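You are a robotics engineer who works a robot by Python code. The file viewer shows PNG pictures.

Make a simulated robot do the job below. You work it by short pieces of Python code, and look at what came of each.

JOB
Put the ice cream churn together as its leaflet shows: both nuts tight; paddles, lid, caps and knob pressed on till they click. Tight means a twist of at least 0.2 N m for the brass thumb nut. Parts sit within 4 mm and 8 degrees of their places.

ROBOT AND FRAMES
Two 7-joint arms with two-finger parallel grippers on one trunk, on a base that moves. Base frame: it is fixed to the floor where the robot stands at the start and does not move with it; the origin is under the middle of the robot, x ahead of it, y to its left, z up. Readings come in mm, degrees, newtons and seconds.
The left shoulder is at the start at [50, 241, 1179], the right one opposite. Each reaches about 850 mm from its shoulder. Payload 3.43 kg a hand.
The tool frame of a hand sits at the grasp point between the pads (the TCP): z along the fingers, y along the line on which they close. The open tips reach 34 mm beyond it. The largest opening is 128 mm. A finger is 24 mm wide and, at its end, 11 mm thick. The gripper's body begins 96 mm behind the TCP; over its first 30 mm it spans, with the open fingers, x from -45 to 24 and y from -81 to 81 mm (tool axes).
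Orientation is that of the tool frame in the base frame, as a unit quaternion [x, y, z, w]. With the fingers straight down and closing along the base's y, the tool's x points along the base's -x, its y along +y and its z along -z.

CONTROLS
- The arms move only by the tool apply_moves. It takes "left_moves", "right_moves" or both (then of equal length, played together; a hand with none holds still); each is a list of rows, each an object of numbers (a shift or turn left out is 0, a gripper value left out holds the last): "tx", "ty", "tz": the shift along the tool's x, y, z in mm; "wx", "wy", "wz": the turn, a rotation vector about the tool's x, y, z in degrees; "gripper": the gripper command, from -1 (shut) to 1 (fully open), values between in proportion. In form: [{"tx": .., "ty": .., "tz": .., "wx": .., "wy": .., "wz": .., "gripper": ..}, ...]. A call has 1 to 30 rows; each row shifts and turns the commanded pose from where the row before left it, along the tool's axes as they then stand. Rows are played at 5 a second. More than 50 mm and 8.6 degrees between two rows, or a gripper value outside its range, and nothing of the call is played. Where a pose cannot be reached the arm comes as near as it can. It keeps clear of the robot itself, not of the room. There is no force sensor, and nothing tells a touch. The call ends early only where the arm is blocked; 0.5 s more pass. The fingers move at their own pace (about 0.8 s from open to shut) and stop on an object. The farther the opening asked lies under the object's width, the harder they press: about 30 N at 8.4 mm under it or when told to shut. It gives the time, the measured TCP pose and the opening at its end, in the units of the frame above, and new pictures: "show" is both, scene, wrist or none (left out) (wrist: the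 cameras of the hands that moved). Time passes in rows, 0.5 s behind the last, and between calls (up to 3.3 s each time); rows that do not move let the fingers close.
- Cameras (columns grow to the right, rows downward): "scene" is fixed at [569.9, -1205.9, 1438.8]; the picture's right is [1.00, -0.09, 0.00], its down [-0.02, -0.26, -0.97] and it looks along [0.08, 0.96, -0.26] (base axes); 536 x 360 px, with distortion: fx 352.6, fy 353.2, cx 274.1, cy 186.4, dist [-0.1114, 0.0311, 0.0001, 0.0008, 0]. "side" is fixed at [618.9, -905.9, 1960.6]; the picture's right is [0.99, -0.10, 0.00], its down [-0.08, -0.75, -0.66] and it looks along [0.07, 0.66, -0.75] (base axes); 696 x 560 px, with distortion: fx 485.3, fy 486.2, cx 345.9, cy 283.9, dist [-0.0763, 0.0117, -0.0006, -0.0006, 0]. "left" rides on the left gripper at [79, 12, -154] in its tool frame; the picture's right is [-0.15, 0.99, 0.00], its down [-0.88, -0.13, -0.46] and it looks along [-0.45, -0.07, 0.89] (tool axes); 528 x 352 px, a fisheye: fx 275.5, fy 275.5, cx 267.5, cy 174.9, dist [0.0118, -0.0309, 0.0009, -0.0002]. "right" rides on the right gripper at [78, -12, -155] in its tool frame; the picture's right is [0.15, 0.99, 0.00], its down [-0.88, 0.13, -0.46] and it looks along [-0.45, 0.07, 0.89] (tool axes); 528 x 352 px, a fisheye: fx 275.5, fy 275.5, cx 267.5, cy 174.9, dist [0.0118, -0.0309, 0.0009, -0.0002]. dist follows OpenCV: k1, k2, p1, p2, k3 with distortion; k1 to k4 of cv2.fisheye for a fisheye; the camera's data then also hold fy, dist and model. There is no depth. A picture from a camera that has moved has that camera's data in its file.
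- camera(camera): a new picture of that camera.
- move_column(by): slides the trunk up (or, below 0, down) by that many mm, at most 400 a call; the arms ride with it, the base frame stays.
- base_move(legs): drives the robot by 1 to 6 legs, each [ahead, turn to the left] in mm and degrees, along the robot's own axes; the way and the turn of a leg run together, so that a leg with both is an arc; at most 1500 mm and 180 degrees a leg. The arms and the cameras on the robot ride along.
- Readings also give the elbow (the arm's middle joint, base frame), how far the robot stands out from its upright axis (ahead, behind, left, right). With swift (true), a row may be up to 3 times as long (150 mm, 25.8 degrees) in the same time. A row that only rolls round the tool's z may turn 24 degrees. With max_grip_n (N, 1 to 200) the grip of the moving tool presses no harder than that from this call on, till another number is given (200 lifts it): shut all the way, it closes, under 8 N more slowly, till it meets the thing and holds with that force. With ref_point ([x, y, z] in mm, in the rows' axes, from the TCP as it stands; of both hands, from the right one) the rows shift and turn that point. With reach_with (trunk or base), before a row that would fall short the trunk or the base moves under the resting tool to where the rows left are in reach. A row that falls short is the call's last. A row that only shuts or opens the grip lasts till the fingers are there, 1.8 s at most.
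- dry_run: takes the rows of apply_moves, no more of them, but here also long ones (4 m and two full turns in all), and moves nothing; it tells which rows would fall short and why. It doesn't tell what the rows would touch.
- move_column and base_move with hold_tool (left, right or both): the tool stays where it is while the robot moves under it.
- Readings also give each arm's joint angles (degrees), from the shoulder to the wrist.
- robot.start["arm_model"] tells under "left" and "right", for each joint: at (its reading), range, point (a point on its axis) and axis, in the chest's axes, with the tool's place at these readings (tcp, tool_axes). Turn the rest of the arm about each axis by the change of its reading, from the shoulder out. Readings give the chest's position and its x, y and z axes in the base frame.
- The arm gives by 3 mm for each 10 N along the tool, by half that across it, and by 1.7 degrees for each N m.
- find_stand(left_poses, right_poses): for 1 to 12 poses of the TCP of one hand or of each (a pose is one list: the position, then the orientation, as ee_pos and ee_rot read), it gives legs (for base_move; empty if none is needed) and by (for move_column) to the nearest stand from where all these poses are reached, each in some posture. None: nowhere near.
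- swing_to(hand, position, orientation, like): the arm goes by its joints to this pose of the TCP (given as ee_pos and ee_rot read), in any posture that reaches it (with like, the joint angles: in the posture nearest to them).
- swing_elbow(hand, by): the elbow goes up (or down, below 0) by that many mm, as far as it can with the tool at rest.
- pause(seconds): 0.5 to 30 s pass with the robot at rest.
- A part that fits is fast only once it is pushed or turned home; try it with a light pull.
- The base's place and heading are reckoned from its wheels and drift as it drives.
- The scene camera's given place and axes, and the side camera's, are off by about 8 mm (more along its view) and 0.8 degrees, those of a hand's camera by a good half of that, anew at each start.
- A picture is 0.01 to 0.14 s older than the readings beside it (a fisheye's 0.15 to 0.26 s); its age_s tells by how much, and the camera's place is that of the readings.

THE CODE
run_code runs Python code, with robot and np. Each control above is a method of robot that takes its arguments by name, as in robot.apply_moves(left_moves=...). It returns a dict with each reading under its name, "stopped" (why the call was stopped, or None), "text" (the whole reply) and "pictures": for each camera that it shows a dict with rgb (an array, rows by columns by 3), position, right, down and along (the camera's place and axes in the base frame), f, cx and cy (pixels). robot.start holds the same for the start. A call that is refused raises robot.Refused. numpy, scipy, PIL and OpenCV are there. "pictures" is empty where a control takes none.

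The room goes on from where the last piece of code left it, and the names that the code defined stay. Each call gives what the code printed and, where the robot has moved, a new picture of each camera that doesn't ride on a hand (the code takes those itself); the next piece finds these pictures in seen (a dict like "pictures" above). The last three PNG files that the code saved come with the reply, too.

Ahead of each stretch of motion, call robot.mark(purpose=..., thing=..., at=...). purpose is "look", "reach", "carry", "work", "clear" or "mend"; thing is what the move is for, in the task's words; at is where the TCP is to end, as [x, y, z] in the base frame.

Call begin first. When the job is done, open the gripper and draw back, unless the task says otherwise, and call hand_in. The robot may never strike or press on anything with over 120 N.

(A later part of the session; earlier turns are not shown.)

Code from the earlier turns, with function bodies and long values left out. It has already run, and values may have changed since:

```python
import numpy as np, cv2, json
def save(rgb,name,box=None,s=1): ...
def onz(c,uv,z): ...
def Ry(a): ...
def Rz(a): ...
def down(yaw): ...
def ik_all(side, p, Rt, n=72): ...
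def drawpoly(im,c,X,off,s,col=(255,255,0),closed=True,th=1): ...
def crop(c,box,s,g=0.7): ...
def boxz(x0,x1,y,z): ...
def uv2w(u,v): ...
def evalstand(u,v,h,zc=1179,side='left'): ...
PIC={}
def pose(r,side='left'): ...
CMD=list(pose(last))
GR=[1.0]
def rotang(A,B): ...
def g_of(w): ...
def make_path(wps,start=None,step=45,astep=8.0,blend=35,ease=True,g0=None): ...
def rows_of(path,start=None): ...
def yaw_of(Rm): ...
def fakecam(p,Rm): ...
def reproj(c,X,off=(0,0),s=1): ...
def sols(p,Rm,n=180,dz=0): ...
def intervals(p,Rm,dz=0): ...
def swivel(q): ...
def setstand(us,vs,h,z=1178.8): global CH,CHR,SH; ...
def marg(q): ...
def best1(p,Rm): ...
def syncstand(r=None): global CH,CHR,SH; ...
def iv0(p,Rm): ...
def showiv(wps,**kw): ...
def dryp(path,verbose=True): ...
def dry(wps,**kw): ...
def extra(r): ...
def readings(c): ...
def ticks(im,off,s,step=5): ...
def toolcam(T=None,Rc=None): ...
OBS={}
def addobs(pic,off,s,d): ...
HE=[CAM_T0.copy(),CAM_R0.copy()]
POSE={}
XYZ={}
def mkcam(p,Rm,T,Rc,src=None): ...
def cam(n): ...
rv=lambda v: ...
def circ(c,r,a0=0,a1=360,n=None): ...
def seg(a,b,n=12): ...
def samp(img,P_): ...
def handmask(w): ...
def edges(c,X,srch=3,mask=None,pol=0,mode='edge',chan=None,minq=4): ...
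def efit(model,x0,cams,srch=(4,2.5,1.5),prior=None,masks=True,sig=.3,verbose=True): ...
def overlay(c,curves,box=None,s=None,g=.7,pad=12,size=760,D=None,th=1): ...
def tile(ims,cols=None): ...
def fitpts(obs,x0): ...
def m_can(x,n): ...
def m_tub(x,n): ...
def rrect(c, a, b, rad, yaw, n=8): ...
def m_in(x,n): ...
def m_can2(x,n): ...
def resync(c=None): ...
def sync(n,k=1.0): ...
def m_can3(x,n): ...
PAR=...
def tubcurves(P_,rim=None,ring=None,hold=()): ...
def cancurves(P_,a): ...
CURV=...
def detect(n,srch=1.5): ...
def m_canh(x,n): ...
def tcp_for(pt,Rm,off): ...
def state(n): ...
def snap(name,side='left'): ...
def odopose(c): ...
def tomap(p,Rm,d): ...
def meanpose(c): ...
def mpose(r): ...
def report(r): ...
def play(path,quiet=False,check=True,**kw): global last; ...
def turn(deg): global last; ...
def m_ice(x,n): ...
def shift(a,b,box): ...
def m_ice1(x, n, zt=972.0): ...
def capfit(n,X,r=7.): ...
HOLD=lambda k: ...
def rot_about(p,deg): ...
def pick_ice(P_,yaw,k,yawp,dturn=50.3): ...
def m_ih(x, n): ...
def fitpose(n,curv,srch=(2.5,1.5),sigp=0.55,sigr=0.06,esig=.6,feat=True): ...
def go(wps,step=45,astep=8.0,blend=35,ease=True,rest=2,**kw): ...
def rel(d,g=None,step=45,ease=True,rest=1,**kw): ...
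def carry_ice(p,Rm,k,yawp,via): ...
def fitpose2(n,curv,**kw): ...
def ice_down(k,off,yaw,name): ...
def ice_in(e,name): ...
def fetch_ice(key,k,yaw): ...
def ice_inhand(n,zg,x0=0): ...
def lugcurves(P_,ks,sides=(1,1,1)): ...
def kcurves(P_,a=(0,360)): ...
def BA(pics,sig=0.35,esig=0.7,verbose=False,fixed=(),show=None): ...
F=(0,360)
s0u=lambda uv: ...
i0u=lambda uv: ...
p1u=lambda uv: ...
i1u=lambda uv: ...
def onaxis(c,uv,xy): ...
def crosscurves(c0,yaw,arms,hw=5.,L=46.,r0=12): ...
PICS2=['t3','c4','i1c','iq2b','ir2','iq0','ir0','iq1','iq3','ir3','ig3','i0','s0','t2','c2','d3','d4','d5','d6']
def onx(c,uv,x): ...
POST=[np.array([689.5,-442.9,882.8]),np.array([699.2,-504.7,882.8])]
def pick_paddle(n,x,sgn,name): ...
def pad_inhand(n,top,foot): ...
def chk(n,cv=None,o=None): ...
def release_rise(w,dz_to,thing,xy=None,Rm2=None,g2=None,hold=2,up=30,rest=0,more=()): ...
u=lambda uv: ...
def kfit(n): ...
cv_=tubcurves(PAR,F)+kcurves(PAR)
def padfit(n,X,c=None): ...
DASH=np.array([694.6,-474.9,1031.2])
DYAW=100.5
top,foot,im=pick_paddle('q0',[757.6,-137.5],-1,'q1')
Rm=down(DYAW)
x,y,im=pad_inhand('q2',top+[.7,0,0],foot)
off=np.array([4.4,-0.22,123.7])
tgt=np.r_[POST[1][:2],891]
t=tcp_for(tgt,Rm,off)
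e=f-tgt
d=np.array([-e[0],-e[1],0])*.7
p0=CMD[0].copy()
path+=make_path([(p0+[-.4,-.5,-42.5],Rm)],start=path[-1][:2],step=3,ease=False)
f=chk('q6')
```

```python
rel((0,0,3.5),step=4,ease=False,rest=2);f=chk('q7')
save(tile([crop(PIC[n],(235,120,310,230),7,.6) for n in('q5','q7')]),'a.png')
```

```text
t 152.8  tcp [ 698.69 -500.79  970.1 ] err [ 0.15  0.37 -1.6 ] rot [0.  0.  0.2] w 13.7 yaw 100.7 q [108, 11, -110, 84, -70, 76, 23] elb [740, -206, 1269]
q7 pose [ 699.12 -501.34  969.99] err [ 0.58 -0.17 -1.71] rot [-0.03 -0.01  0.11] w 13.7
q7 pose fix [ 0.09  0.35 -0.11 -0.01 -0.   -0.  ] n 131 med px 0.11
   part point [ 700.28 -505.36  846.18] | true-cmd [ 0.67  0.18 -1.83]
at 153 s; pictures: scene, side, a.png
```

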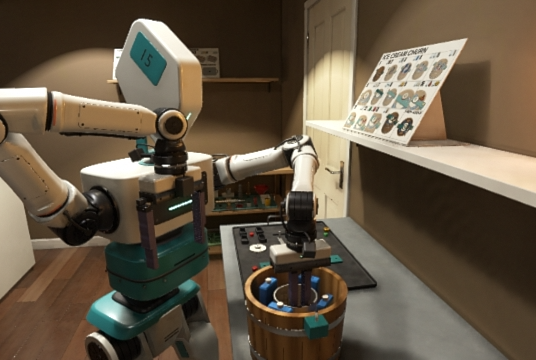

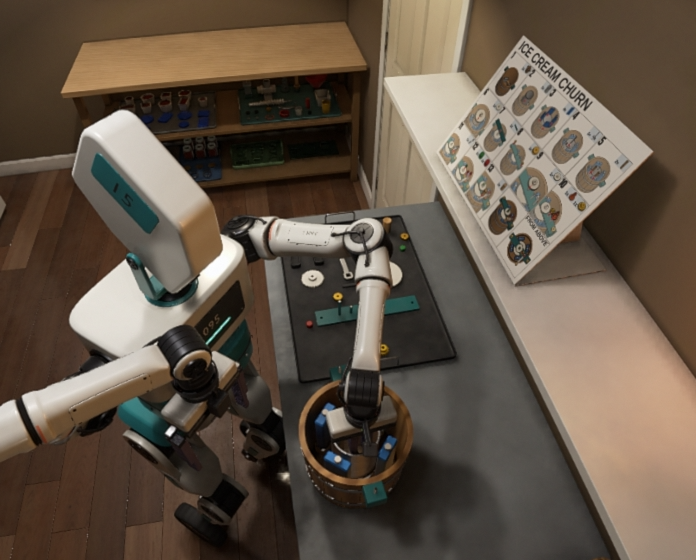

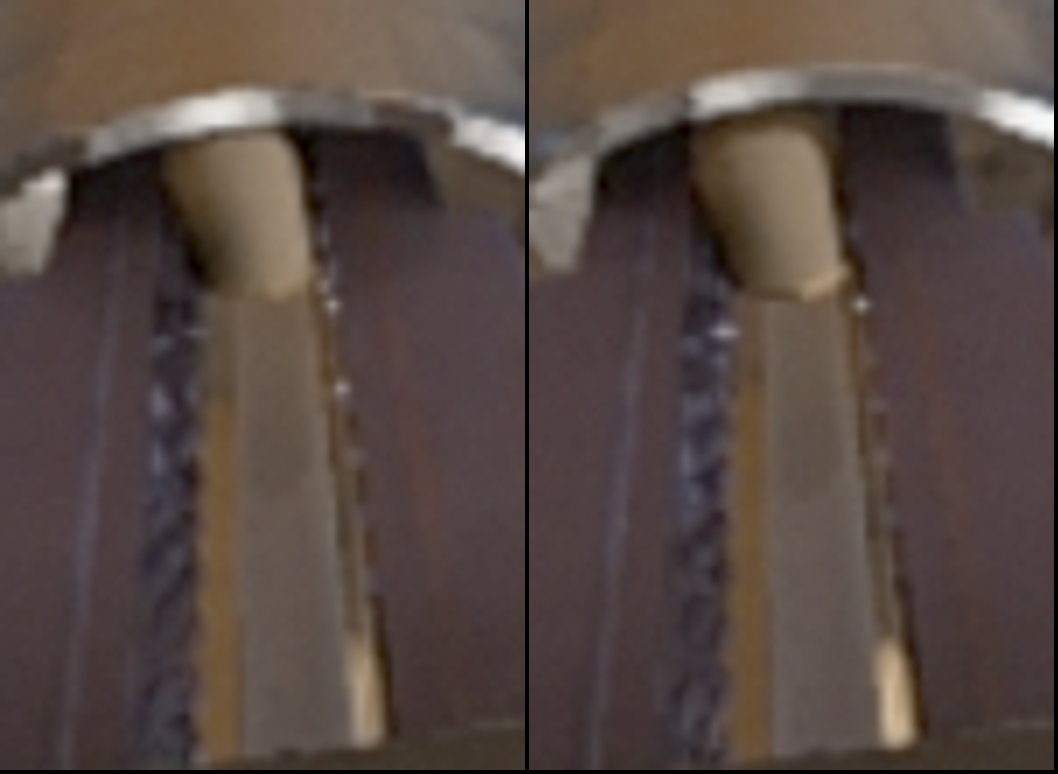

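```python
p0=CMD[0].copy();play([(p0+[-.3,0,-3.5],Rm,GR[0]),(p0+[-.3,0,-6.3],Rm,GR[0]),(p0+[-.3,0,-6.3],Rm,GR[0])],quiet=True)
release_rise(22,1080,'paddle',xy=(705,-420),up=105,rest=2)
c=state('q8');fitpose2('q8',tubcurves(PAR,F));kfit('q8');cv_=tubcurves(PAR,F)+kcurves(PAR)
L=XYZ['lid'];print(L)
ims=[overlay(cam(n),[L],None,pad=42,size=520,g=1.3) for n in('t3','i0','t2')]+[overlay(cam('d0'),[L],None,pad=40,size=520,g=1.3),overlay(cam('q0'),[L],None,pad=40,size=520,g=1.3),overlay(cam('q8'),[DASH],None,pad=50,size=520)]
save(tile(ims,3),'a.png')
```

```text
t 156.1  tcp [ 704.34 -417.61 1080.4 ] err [-0.66  2.39  0.4 ] rot [0.  0.  0.2] w 21.6 yaw 100.7 q [121, 26, -104, 97, -62, 87, 23] elb [748, -119, 1324]
q8 pose [ 704.01 -418.72 1079.81] err [-0.99  1.28 -0.19] rot [-0.01  0.06  0.12] w 21.6
q8 pose fix [ 0.45 -0.29 -0.37 -0.   -0.    0.  ] n 102 med px 0.10
fit [ 694.09 -474.47] +- [0.06 0.05] n 90 med px 0.10
[853.29  97.94 852.18]
at 156 s; pictures: scene, side, a.png
```

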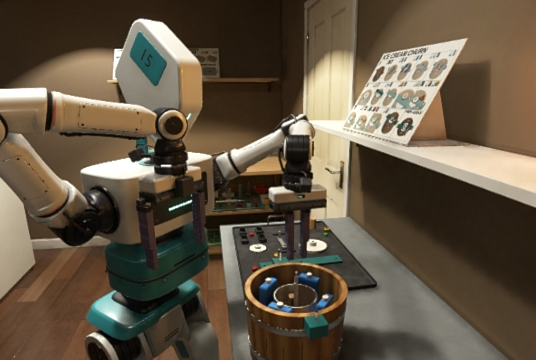

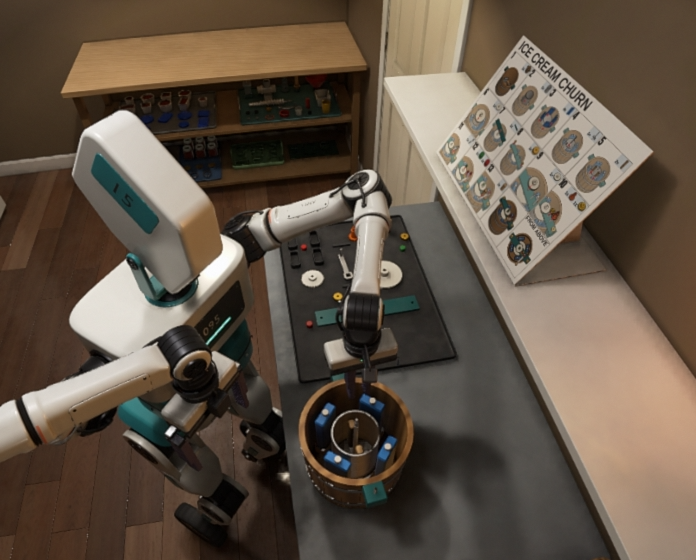

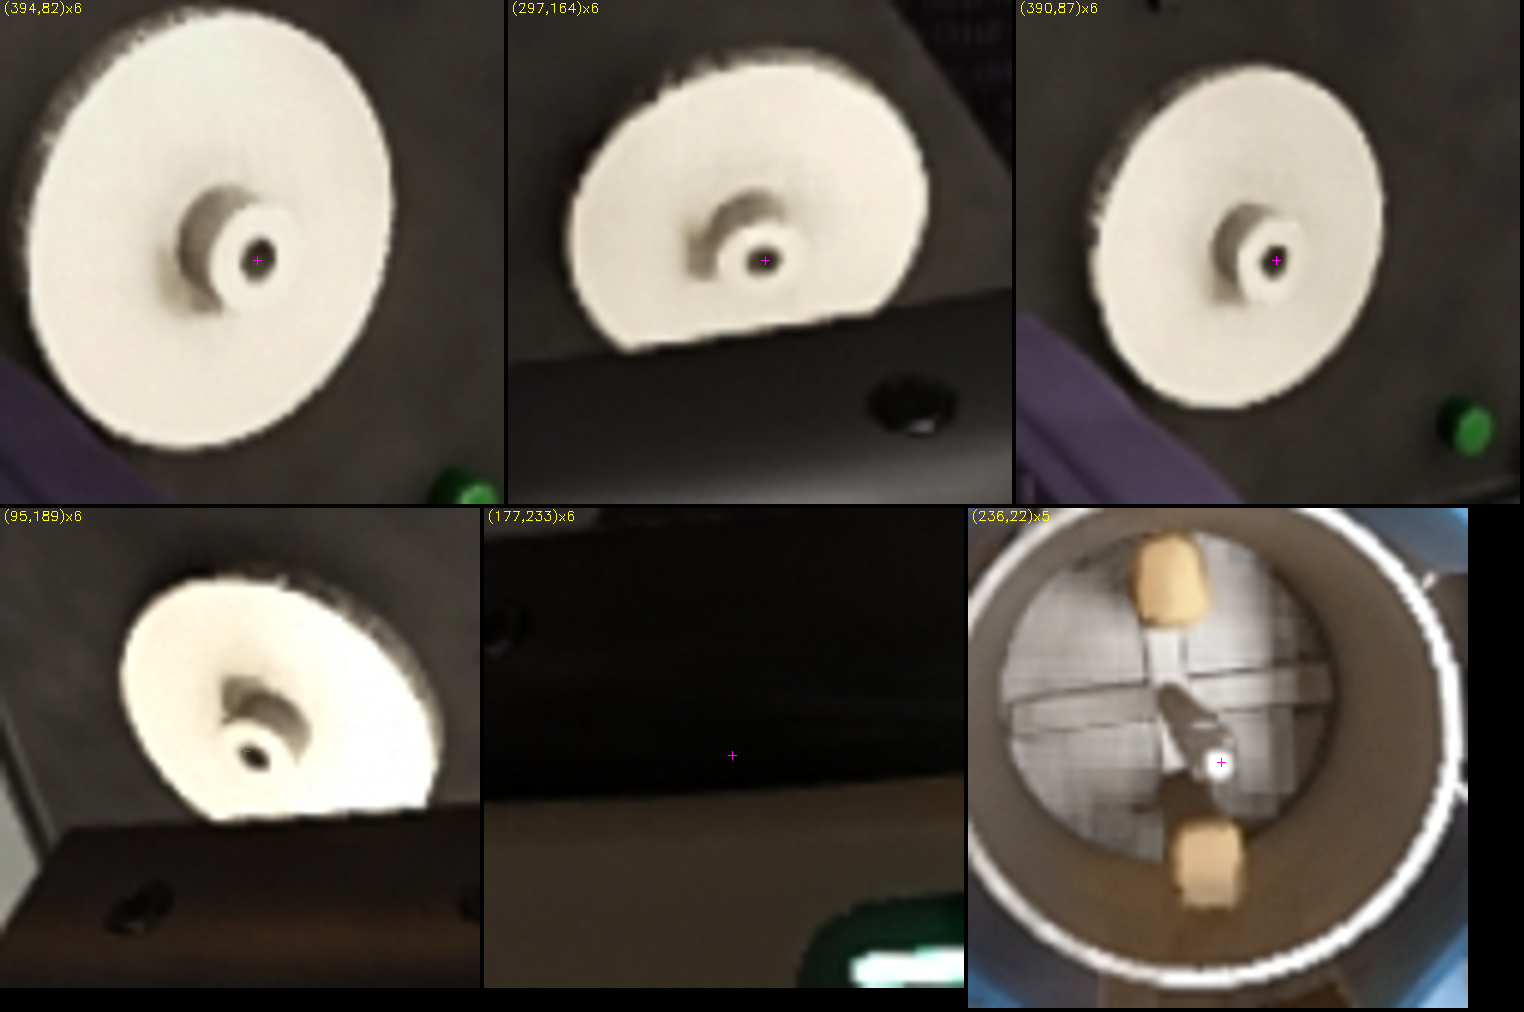

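```python
cs={n:cam(n) for n in('t3','i0','t2','s0','c2')}
xl=efit(lambda x,n:[(circ((x[0],x[1],x[2]),x[3],n=60),dict(pol=1))],[L[0],L[1],836,56],cs,srch=(3,1.5))
sync('q8',.6)
p=np.array([L[0],L[1],836+2+34.])
W=[((760,-250,1050),down(105),g_of(35)),((825,-20,975),down(112),g_of(46)),(p+[0,0,45],down(115),g_of(46))]
dry(W+[(p,down(115))]);dry(W+[(p,down(115)),(p+[0,0,40],down(115)),((820,-100,1000),down(110)),((760,-330,1090),down(105)),((694,-475,1100),down(100))])
robot.mark(purpose='reach',thing='lid',at=p.tolist())
go(W)
c=state('l0')
save(overlay(cam('l0'),[circ(xl,xl[3]),L]+[XYZ[k] for k in('bC','bB','green','nut2','knob','nut1','gear')],(0,0,528,260),3,g=1),'a.png')
```

```text
fit [853.42  97.69 835.27  56.25] +- [0.19 0.28 0.4  0.08] n 249 med px 0.13
16 rows: every row is in reach
30 rows: every row is in reach
t 159.6  tcp [852.51  98.65 919.7 ] err [-0.78  0.71  2.7 ] rot [ 0.03 -0.16 -0.27] w 45.9 yaw 114.7 q [120, 112, -113, 103, -100, 97, -38] elb [571, 219, 1123]
l0 pose [852.64  98.1  919.61] err [-0.65  0.16  2.61] rot [ 0.01 -0.09 -0.23] w 45.9
at 160 s; pictures: scene, side, a.png
```

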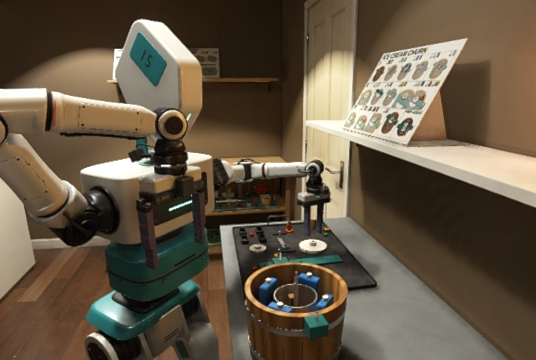

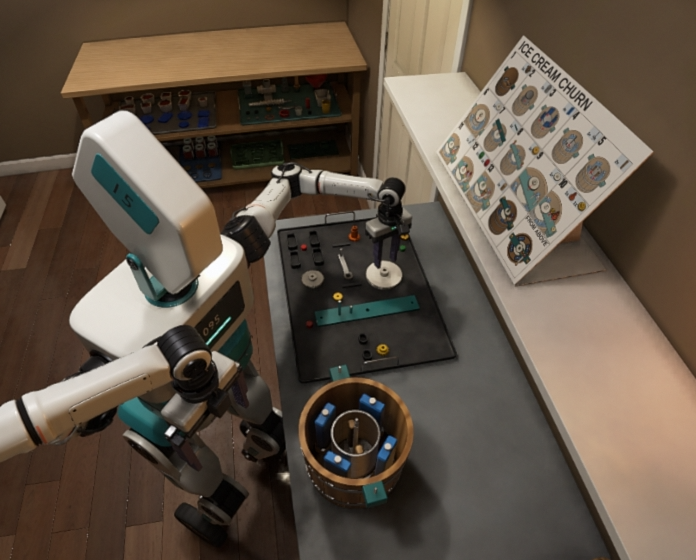

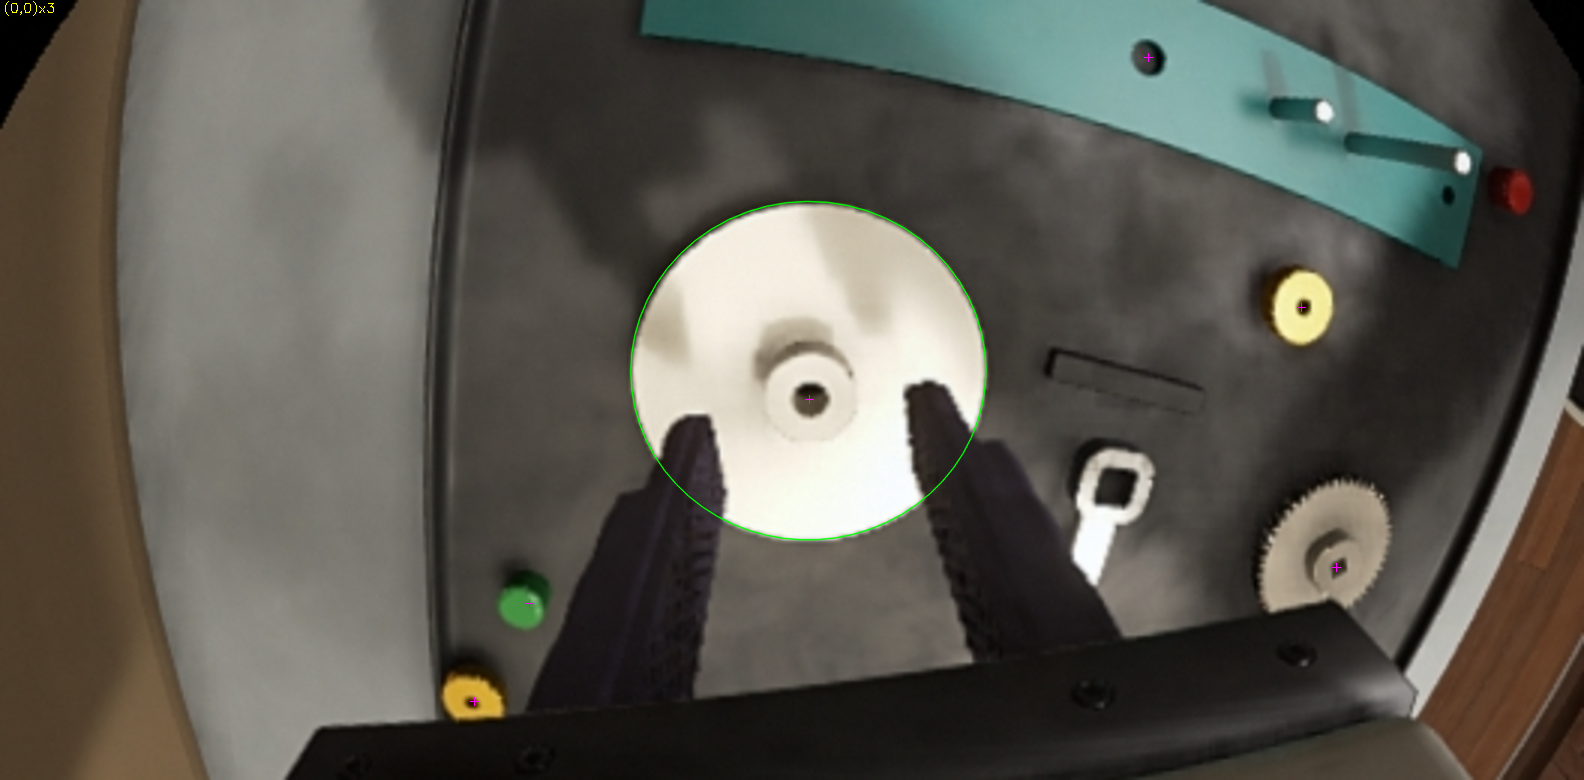

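```python
addobs('l0',(0,0),3,dict(bC=(1149,58),pinS=(1324,111),pinT=(1463,162),bA=(1448,195),nut1=(1303,307),lid=(811,399),green=(521,606),nut2=(473,702),gear=(1339,568),red2=(1518,192),bFL=(640,34),bNL=(1459,268),bNR=(1483,151)))
c=cam('l0');x=efit(lambda x,n:[(circ((x[0],x[1],xl[2]),x[2],n=60),dict(pol=1))],[xl[0],xl[1],56.2],{'l0':c},srch=(3,1.5))
print('hole',onz(c,OBS['lid']['l0'],852.2))
def approach(n,t,k=.75):
    """commanded position that brings the TCP to t, trusting part of the error seen in picture n"""
    p,_=POSE[n] if n in POSE else meanpose(PIC[n]);return np.array(t,float)-k*(p-CMD[0])
t=approach('l0',[x[0],x[1],871.5]);Rm=CMD[1].copy()
path=make_path([(t,Rm,g_of(40))],step=20)
play(path+[(t,Rm,g_of(17))]*4)
c=state('l1');assert 23<c['w']<31
zg=meanpose(c)[0][2]
robot.mark(purpose='carry',thing='lid',at=[694,-475,1008])
Rm=down(100)
go([(t+[0,0,40],CMD[1]),((825,-90,1000),down(110)),((770,-320,1092),down(105)),((694.6,-474.9,1092),Rm)],blend=30)
c=state('l2');fitpose2('l2',tubcurves(PAR,F))
tc=toolcam(*HE);tc['rgb']=c['rgb']
def m_lh(x,n): return [(circ((x[0],x[1],zg-xl[2]),56.2,n=80),dict(pol=-1)),(circ((x[2],x[3],zg-852.2),x[4],n=24),dict(pol=1))]
xh=efit(m_lh,[0,0,0,0,5.5],{'l2':tc},srch=(3,1.5))
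save(overlay(tc,[X for X,o in m_lh(xh,0)],(150,30,390,240),4,g=1,D=efit.D['l2']),'a.png')
```

```text
fit [852.92  98.11  55.92] +- [0.08 0.08 0.06] n 46 med px 0.10
hole [852.74  97.89 852.2 ]
t 162.0  tcp [854.71  98.14 870.9 ] err [1.3  0.14 1.36] rot [ 0.12  0.19 -0.17] w 26.5 yaw 114.8 q [117, 112, -120, 101, -100, 88, -38] elb [574, 217, 1125]
l1 pose [854.04  97.93 871.92] err [ 0.63 -0.06  2.38] rot [ 0.14  0.23 -0.16] w 26.5
t 166.0  tcp [ 694.87 -475.08 1093.4 ] err [ 0.27 -0.18  1.4 ] rot [ 0.01 -0.16 -0.03] w 26.5 yaw 100.0 q [119, 15, -102, 84, -62, 90, 21] elb [733, -172, 1322]
l2 pose [ 694.84 -474.97 1092.94] err [ 0.24 -0.07  0.94] rot [ 0.   -0.09 -0.06] w 26.5
l2 pose fix [-0.17 -0.57 -0.48  0.01 -0.   -0.  ] n 139 med px 0.10
fit [ 0.37  0.03  1.   -0.06  5.3 ] +- [0.07 0.11 0.07 0.07 0.05] n 80 med px 0.28
at 166 s; pictures: scene, side, a.png
```

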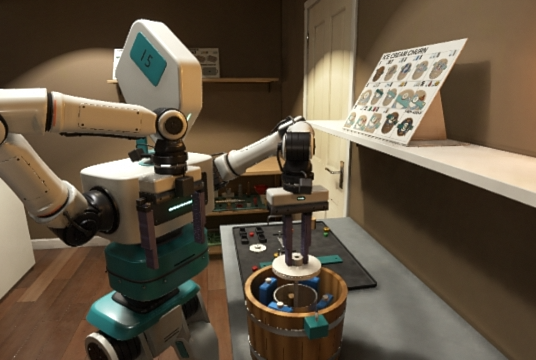

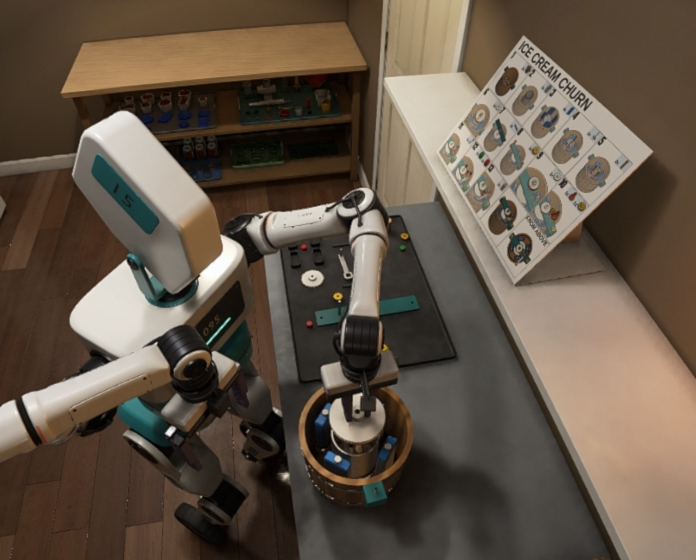

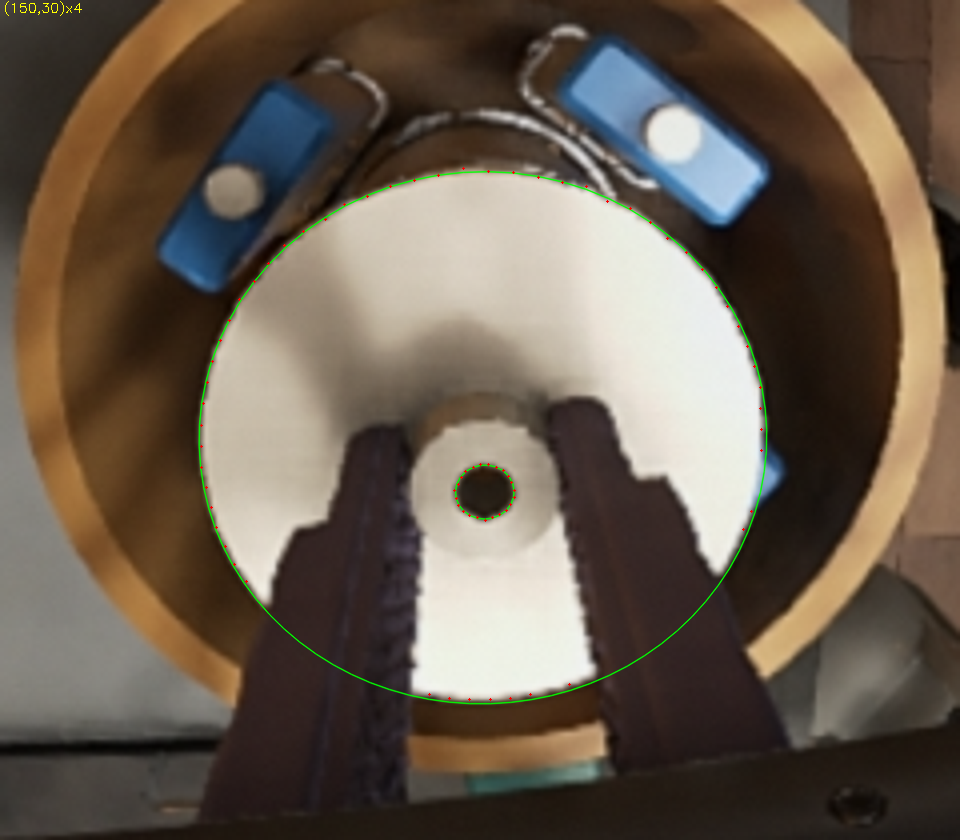

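```python
off=np.array([.6,0,zg-xl[2]]);cv_=tubcurves(PAR,F)
p,Rr=POSE['l2'];e=(p+Rr@off-DASH)[:2];print(e)
p0=CMD[0].copy();d=np.r_[-e*.8,0]
go([(p0+d+[0,0,-14],Rm),(p0+d+[0,0,-38],Rm)],step=8,blend=0)
f=chk('l3')
save(crop(PIC['l3'],(210,110,330,210),5,1),'a.png')
```

```text
[ 0.24 -1.23]
t 167.8  tcp [ 695.48 -472.68 1054.  ] err [1.07 1.23 0.  ] rot [ 0.1  -0.24 -0.03] w 26.5 yaw 100.0 q [116, 16, -104, 88, -65, 85, 23] elb [738, -173, 1306]
l3 pose [ 695.4  -473.52 1053.31] err [ 0.99  0.39 -0.69] rot [ 0.07 -0.18 -0.  ] w 26.5
l3 pose fix [-0.37 -0.31 -0.4   0.    0.01 -0.  ] n 121 med px 0.10
   part point [ 695.24 -474.38 1016.25] | true-cmd [ 0.62  0.08 -1.09]
at 168 s; pictures: scene, side, a.png
```

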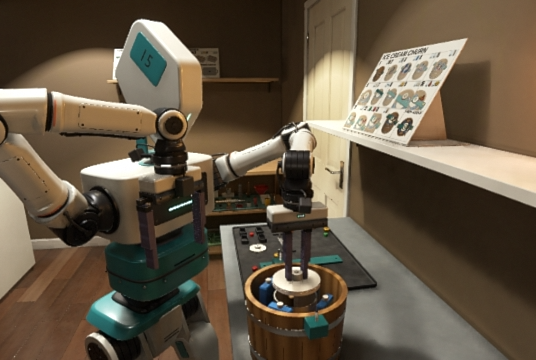

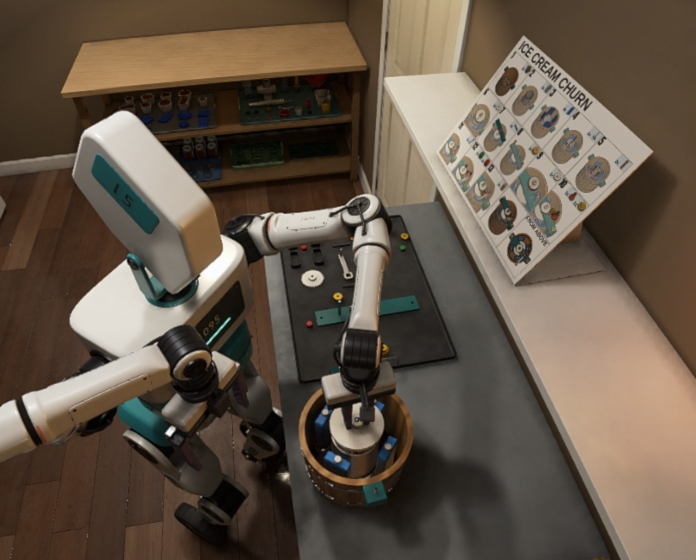

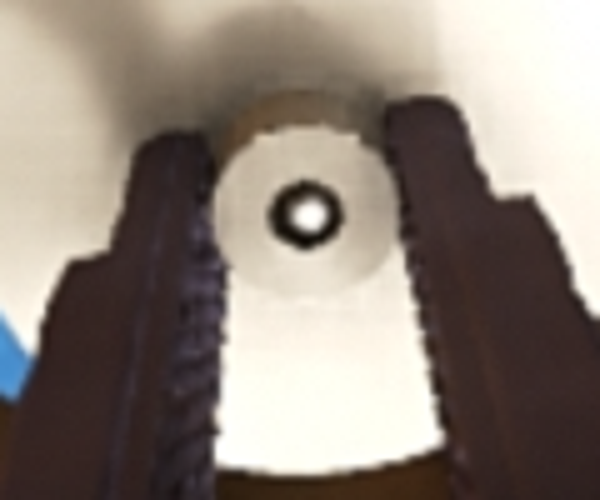

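```python
p0=CMD[0].copy();d=np.array([-.8,-.2,0])
path=make_path([(p0+d+[0,0,-8],Rm),(p0+d+[0,0,-28],Rm)],step=8,blend=0,ease=False)
path+=make_path([(p0+d+[0,0,-45],Rm)],start=path[-1][:2],step=4,ease=False)
play(path+[path[-1]]*2);f=chk('l4')
def lid_in(n):
    tc=toolcam(*HE);tc['rgb']=PIC[n]['rgb']
    x=efit(lambda x,n_:[(circ(x,55.9,n=80),dict(pol=-1))],[.4,0,zg-xl[2]],{n:tc},srch=(3,1.5),verbose=False);p,Rr=POSE[n];print('   lid in hand',x,'world',p+Rr@x);return x
lid_in('l2');lid_in('l4')
save(crop(PIC['l4'],(150,30,390,240),3,1),'a.png')
```

```text
t 170.1  tcp [ 695.07 -473.78 1014.9 ] err [1.46 0.33 5.9 ] rot [ 0.01 -0.16 -0.03] w 26.5 yaw 100.0 q [112, 16, -106, 90, -69, 81, 24] elb [750, -178, 1288]
l4 pose [ 694.82 -474.24 1014.93] err [ 1.21 -0.12  5.93] rot [-0.02 -0.09 -0.01] w 26.5
l4 pose fix [-0.68 -0.22 -1.12 -0.    0.01 -0.  ] n 104 med px 0.10
   part point [ 694.3  -475.06  977.16] | true-cmd [ 0.53 -0.34  4.82]
   lid in hand [ 0.63 -0.12 37.65] world [ 694.96 -476.14 1054.82]
   lid in hand [ 0.58 -0.1  37.68] world [ 694.4  -475.02  976.14]
at 170 s; pictures: scene, side, a.png
```

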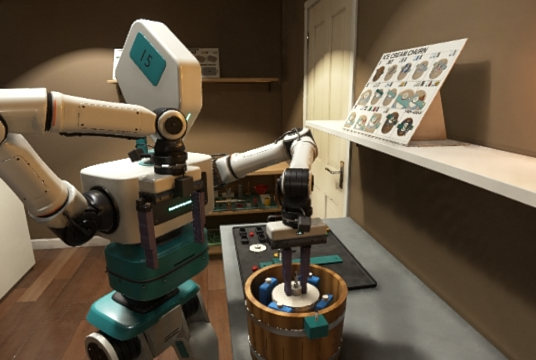

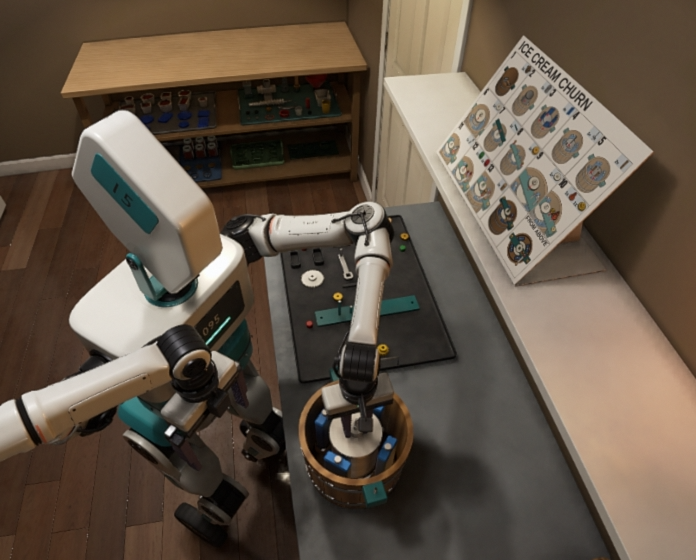

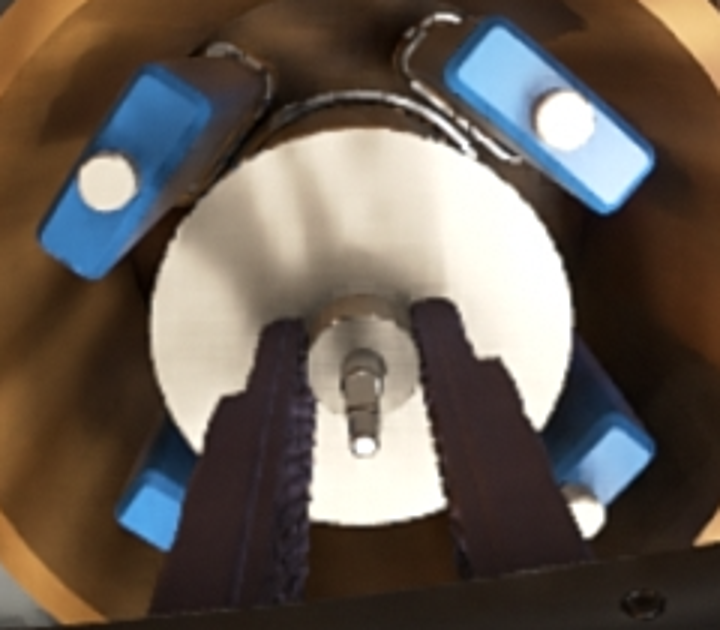

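```python
robot.mark(purpose='work',thing='lid',at=[694,-475,1013])
rel((0,0,-6),step=2,ease=False,rest=2);f=chk('l5');lid_in('l5')
```

```text
t 171.2  tcp [ 693.97 -474.08 1013.4 ] err [ 0.36  0.04 10.4 ] rot [-0.06 -0.25  0.05] w 26.5 yaw 100.1 q [112, 16, -106, 90, -69, 81, 24] elb [749, -177, 1288]
l5 pose [ 694.28 -474.14 1013.7 ] err [ 0.67 -0.02 10.7 ] rot [-0.13 -0.17  0.02] w 26.5
l5 pose fix [-0.48 -0.18 -0.89 -0.01 -0.   -0.  ] n 103 med px 0.10
   part point [ 694.01 -475.    976.16] | true-cmd [ 0.19 -0.21  9.81]
   lid in hand [ 0.51 -0.03 37.47] world [ 694.02 -474.91  975.34]
at 171 s; pictures: scene, side
```

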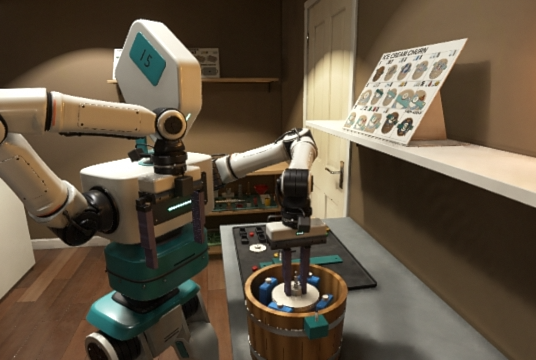

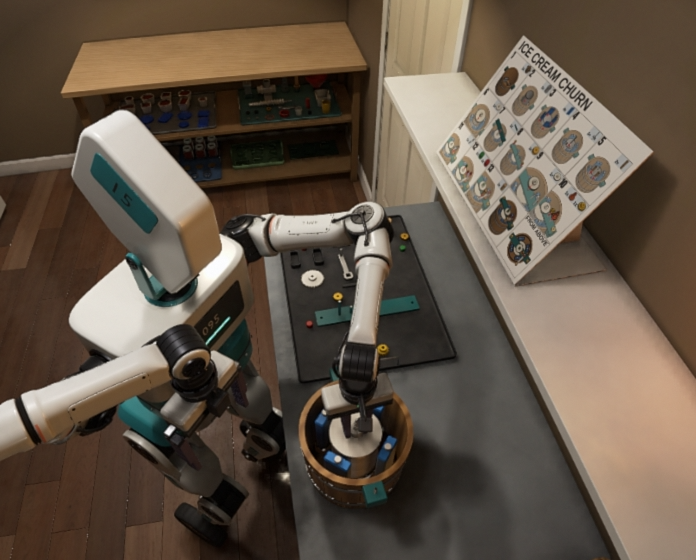

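```python
rel((0,0,15.5),step=5,ease=False,rest=2);f=chk('l6');lid_in('l6')
print(shift(PIC['l5']['rgb'],PIC['l6']['rgb'],(262,160,280,186)))
save(tile([crop(PIC[n],(235,120,310,200),7,1) for n in('l5','l6')]),'a.png')
```

```text
t 172.7  tcp [ 694.27 -474.28 1017.3 ] err [ 0.66 -0.16 -1.2 ] rot [ 0.1  -0.24 -0.03] w 26.5 yaw 100.0 q [113, 16, -106, 90, -68, 81, 24] elb [747, -177, 1290]
l6 pose [ 694.12 -474.47 1017.01] err [ 0.51 -0.35 -1.49] rot [ 0.1  -0.1  -0.02] w 26.5
l6 pose fix [-0.13 -0.95 -0.72 -0.    0.01 -0.  ] n 106 med px 0.10
   part point [ 694.15 -475.94  979.63] | true-cmd [ 0.38 -1.3  -2.21]
   lid in hand [ 0.5  -0.02 37.51] world [ 694.15 -475.84  978.79]
[ 0.08 -0.09]
at 173 s; pictures: scene, side, a.png
```

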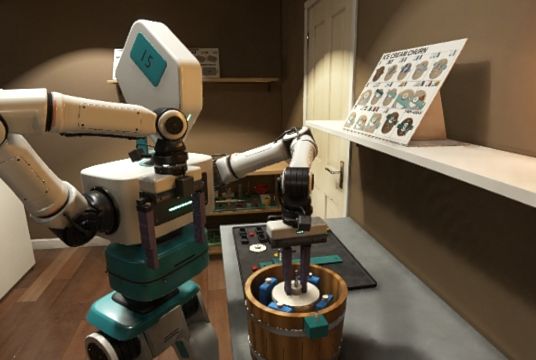

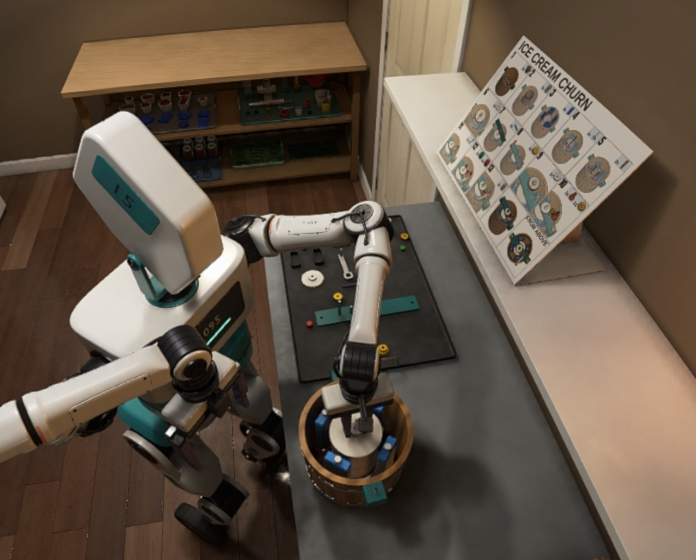

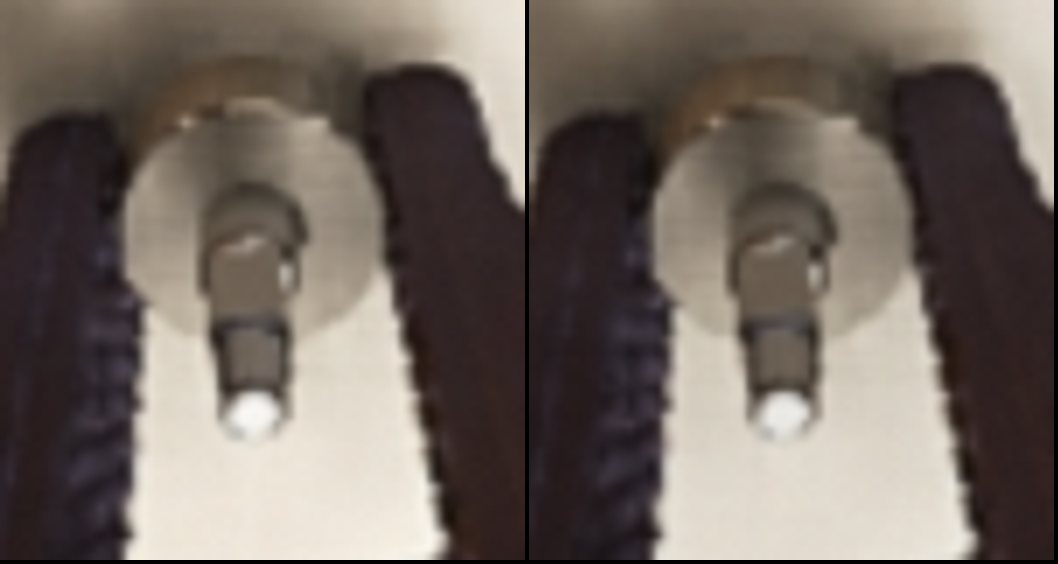

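```python
p0=CMD[0].copy();play([(p0+[0,.5,-2.5],Rm,GR[0]),(p0+[0,.5,-5.2],Rm,GR[0]),(p0+[0,.5,-5.2],Rm,GR[0])],quiet=True)
release_rise(44,1082,'lid',xy=(702,-440),up=55,rest=2,Rm2=down(88))
c=state('l7');fitpose2('l7',cv_);c=cam('l7')
xl2=efit(lambda x,n:[(circ(x,55.9,n=80),dict(pol=1))],[694.2,-475,975.5],{'l7':c},srch=(3,1.5))
def topfit(n,X,r=2.5,pol=1,chan=None):
    x=efit(lambda x,n_:[(circ((x[0],x[1],X[2]),x[2],n=20),dict(pol=pol,chan=chan))],[X[0],X[1],r],{n:cam(n)},srch=(3,1.5),verbose=False);return x
print('shaft top',topfit('l7',DASH))
addobs('d0',(60,0),3.5,dict(bA=(664,563),bC=(378,574),bB=(143,583),pinS=(464,597),bNR=(696,509),bNL=(700,612),bFR=(112,541),bFL=(133,630),red2=(747,531),lid=(270,806)))
PICS2+=['l0','d0','l7'];CURV['l7']=lambda P_:tubcurves(P_,F);detect('l7')
BA(PICS2,verbose=0,show=['bA','bB','bC','pinS','pinT','bNR','bNL','bFR','bFL','nut1','nut2','green','gear','red2'])
save(overlay(cam('l7'),[circ(xl2,55.9),DASH],(150,0,390,200),3,g=1),'a.png')
```

```text
t 176.1  tcp [ 703.07 -440.7  1082.3 ] err [ 1.07 -0.7   0.3 ] rot [-0.16  0.17  0.21] w 43.7 yaw 88.2 q [118, 22, -101, 92, -64, 89, 11] elb [749, -140, 1310]
l7 pose [ 703.27 -440.68 1082.4 ] err [ 1.27 -0.68  0.4 ] rot [-0.11  0.2   0.2 ] w 43.7
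l7 pose fix [-1.04 -0.2  -0.34  0.   -0.   -0.  ] n 111 med px 0.10
fit [ 694.58 -474.94  975.92] +- [0.05 0.06 0.19] n 76 med px 0.09
shaft top [ 695.03 -474.87    1.82]
T [  77.13    7.46 -164.11] +- [0.36 0.28 0.64] rot [-0.48 -0.13  0.11] +- [0.04 0.05 0.07] w 11.3 cost 407 dof 2858 drift {7: [2.93, -1.01, -0.22], 8: [1.15, -1.56, -0.01], 9: [2.32, -1.51, -0.24], 10: [1.57, -2.05, -0.29]}
bA        [646.48 -51.8  829.61] +- [0.7 0.5 0.9] 
bC        [783.49 -36.13 830.05] +- [0.7 0.5 1. ] 
pinT      [699.94 -45.69 890.42] +- [0.7 0.5 0.9] 
pinS      [733.59 -41.93 857.94] +- [0.7 0.5 0.9] 
nut1      [700.94  18.44 836.79] +- [0.7 0.6 0.9] 
green     [934.3  212.31 829.35] +- [1.4 2.  2.4] 
nut2      [948.6  260.12 837.58] +- [1.8 3.1 3.2] 
bNR       [634.2  -78.56 829.56] +- [0.7 0.6 0.9] {'t2': [-0.3, -0.9]}
bNL       [628.59 -27.52 829.  ] +- [0.7 0.6 1. ] {'i1c': [-1.2, 0.3], 'l0': [-1.0, 0.1]}
bFR       [937.35 -45.14 831.8 ] +- [1.4 0.9 2. ] {'d0': [-0.8, -0.0]}
gear      [629.1  103.84 839.13] +- [0.9 0.7 1. ] 
bB        [920.85 -20.74 829.74] +- [1.4 1.  2. ] 
red2      [610.8  -72.96 833.81] +- [0.7 0.6 0.9] 
bFL       [932.57   6.53 830.64] +- [0.9 0.7 1.2]
at 176 s; pictures: scene, side, a.png
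```

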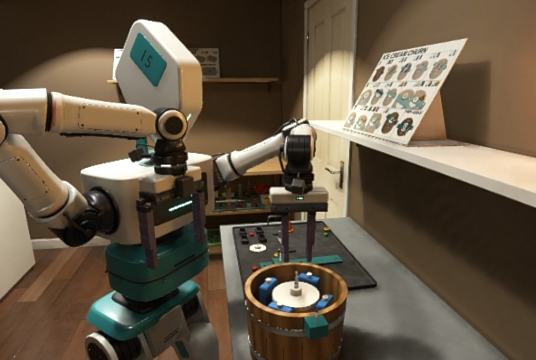

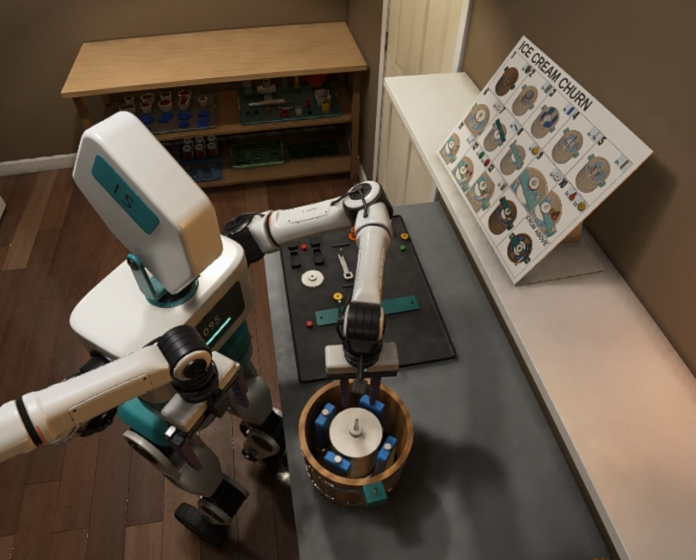

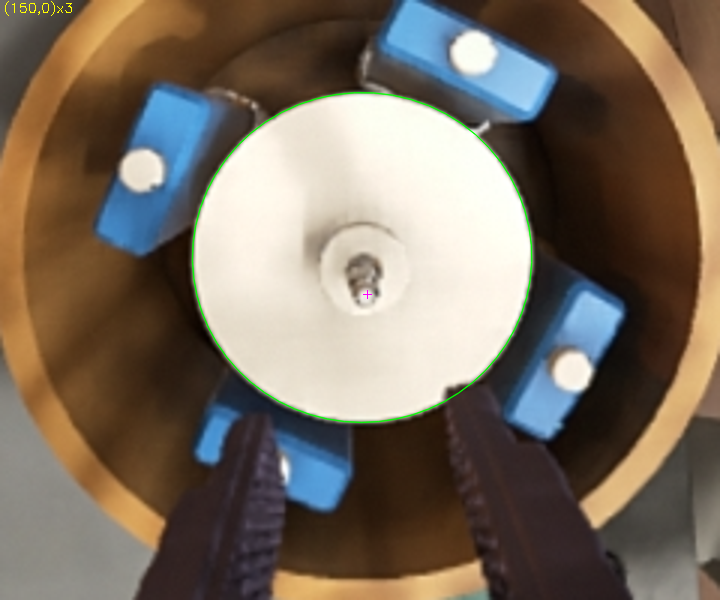

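```python
cv_=tubcurves(PAR,F);DASH=np.array([694.9,-474.9,1031.5]);sync('l7',.6)
byaw=6.46;pb=XYZ['bC']+Rz(byaw)@[-2,0,0];pb[2]=858.3
robot.mark(purpose='reach',thing='bridge',at=pb.tolist())
W=[((760,-270,1040),down(50),g_of(60)),(pb+[0,-12,85],down(byaw+4),g_of(70)),(pb+[0,0,32],down(byaw),g_of(70))]
dry(W+[(pb,down(byaw))])
go(W);c=state('b0')
def bridgecurves(c0,yaw,hw=25.8,r=5.5,segs=((-100,-18),(18,80))):
    Q=Rz(yaw);c0=np.array(c0,float);o=[(circ(c0,r,n=24),dict(chan=(0,1,.8)))]
    for a,b in segs:
        for s in(-1,1): o.append((seg(c0+Q@[a,s*hw,0],c0+Q@[b,s*hw,0],20),dict(chan=(-.5,1,.8))))
    return o
xb=efit(lambda x,n:bridgecurves((x[0],x[1],829.8),x[2],x[3],x[4]),[*XYZ['bC'][:2],byaw,25.8,5.5],{'b0':cam('b0')},srch=(3,1.5))
save(overlay(cam('b0'),[X for X,o in bridgecurves((xb[0],xb[1],829.8),*xb[2:])]+[XYZ['pinS'],XYZ['pinT']],(130,0,400,250),3.5,D=efit.D['b0']),'a.png')
```

```text
14 rows: every row is in reach
t 179.2  tcp [783.24 -34.71 891.  ] err [1.74 1.65 0.7 ] rot [ 0.35 -0.1  -0.33] w 69.7 yaw 6.1 q [106, 104, -115, 127, -99, 86, -115] elb [606, 212, 1157]
b0 pose [782.65 -35.37 892.04] err [1.15 0.99 1.74] rot [ 0.35 -0.02 -0.26] w 69.7
fit [785.2  -38.26   6.2   25.93   5.77] +- [0.09 0.04 0.04 0.04 0.06] n 104 med px 0.11
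at 179 s; pictures: scene, side, a.png
```

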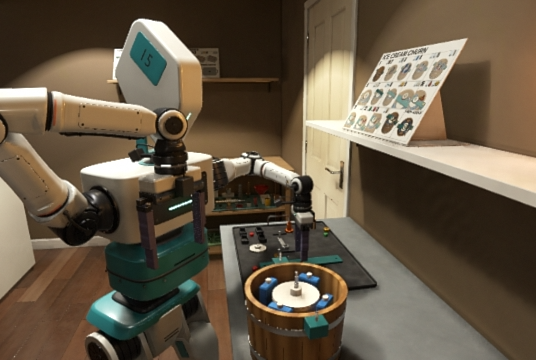

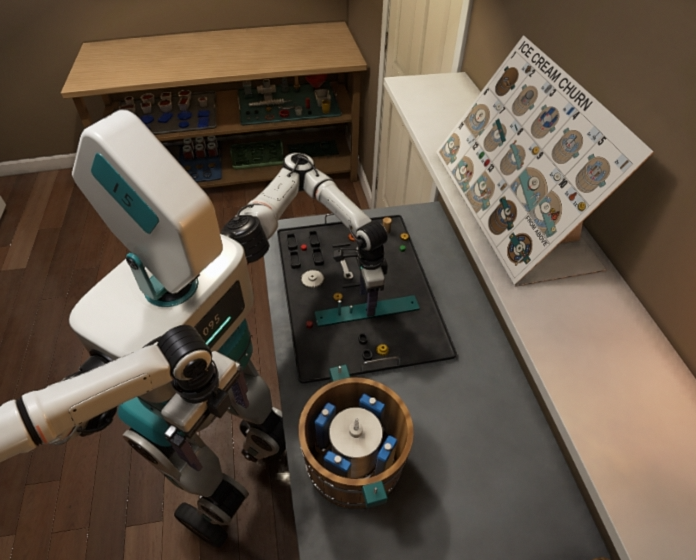

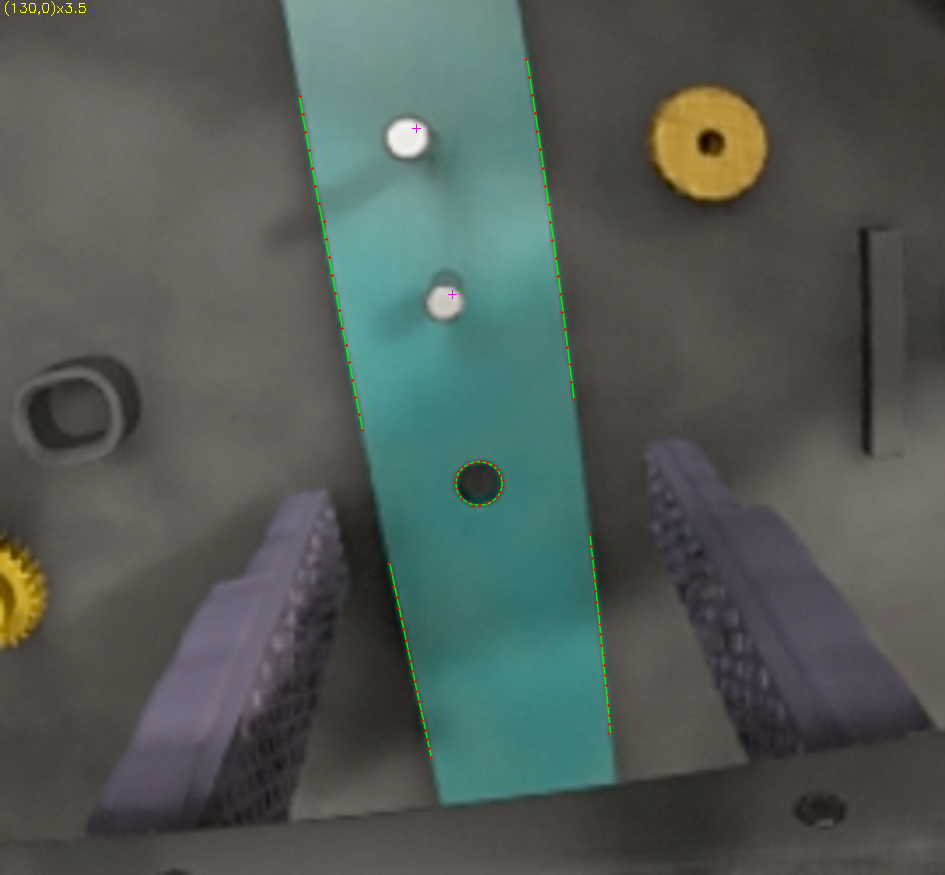

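```python
t=np.r_[xb[:2],858.3]+Rz(byaw)@[-2,0,0];t=approach('b0',t);Rm=CMD[1].copy()
path=make_path([(t,Rm,g_of(66))],step=16)
play(path+[path[-1]]);c=state('b1')
play([(t,Rm,g_of(41))]*3);c=state('b2');assert 48<c['w']<54
def bridge_inhand(n,z0):
    tc=toolcam(*HE);tc['rgb']=PIC[n]['rgb']
    def f(x,n_):
        cs_=bridgecurves((0,0,0),0,25.9,5.75,((-75,-22),(20,95)));Q=Rz(x[3])@Ry(x[4])
        return [(X@Q.T+x[:3],o) for X,o in cs_]+[(circ((50.2,0,-28.1),x[5],n=16)@Q.T+x[:3],{}),(circ((84.1,0,-60.6),x[5],n=16)@Q.T+x[:3],{})]
    x=efit(f,[-2,0,z0,0,0,3],{n:tc},srch=(4,2,1.5),prior=[5,3,2,2,1,1])
    return x,overlay(tc,[X for X,o in f(x,0)],(190,0,340,240),3,D=efit.D[n])
x,im=bridge_inhand('b2',meanpose(c)[0][2]-829.8);save(im,'a.png')
```

```text
t 180.6  tcp [783.02 -38.91 861.9 ] err [0.67 0.32 4.91] rot [ 0.11  0.01 -0.21] w 66.3 yaw 6.2 q [103, 102, -119, 125, -102, 78, -114] elb [614, 207, 1159]
b1 pose [783.16 -39.37 860.88] err [ 0.8  -0.14  3.88] rot [ 0.14  0.03 -0.28] w 66.3
t 182.0  tcp [783.12 -38.51 862.  ] err [0.77 0.72 5.01] rot [-0.11 -0.12 -0.21] w 51.9 yaw 6.2 q [103, 102, -118, 125, -101, 78, -115] elb [613, 207, 1161]
b2 pose [782.96 -38.84 860.6 ] err [0.61 0.39 3.6 ] rot [-0.14 -0.02 -0.26] w 51.9
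fit [-1.83 -0.18 30.51 -0.31 -0.14  3.18] +- [0.1  0.03 0.2  0.03 0.11 0.04] n 137 med px 0.10
at 182 s; pictures: scene, side, a.png
```

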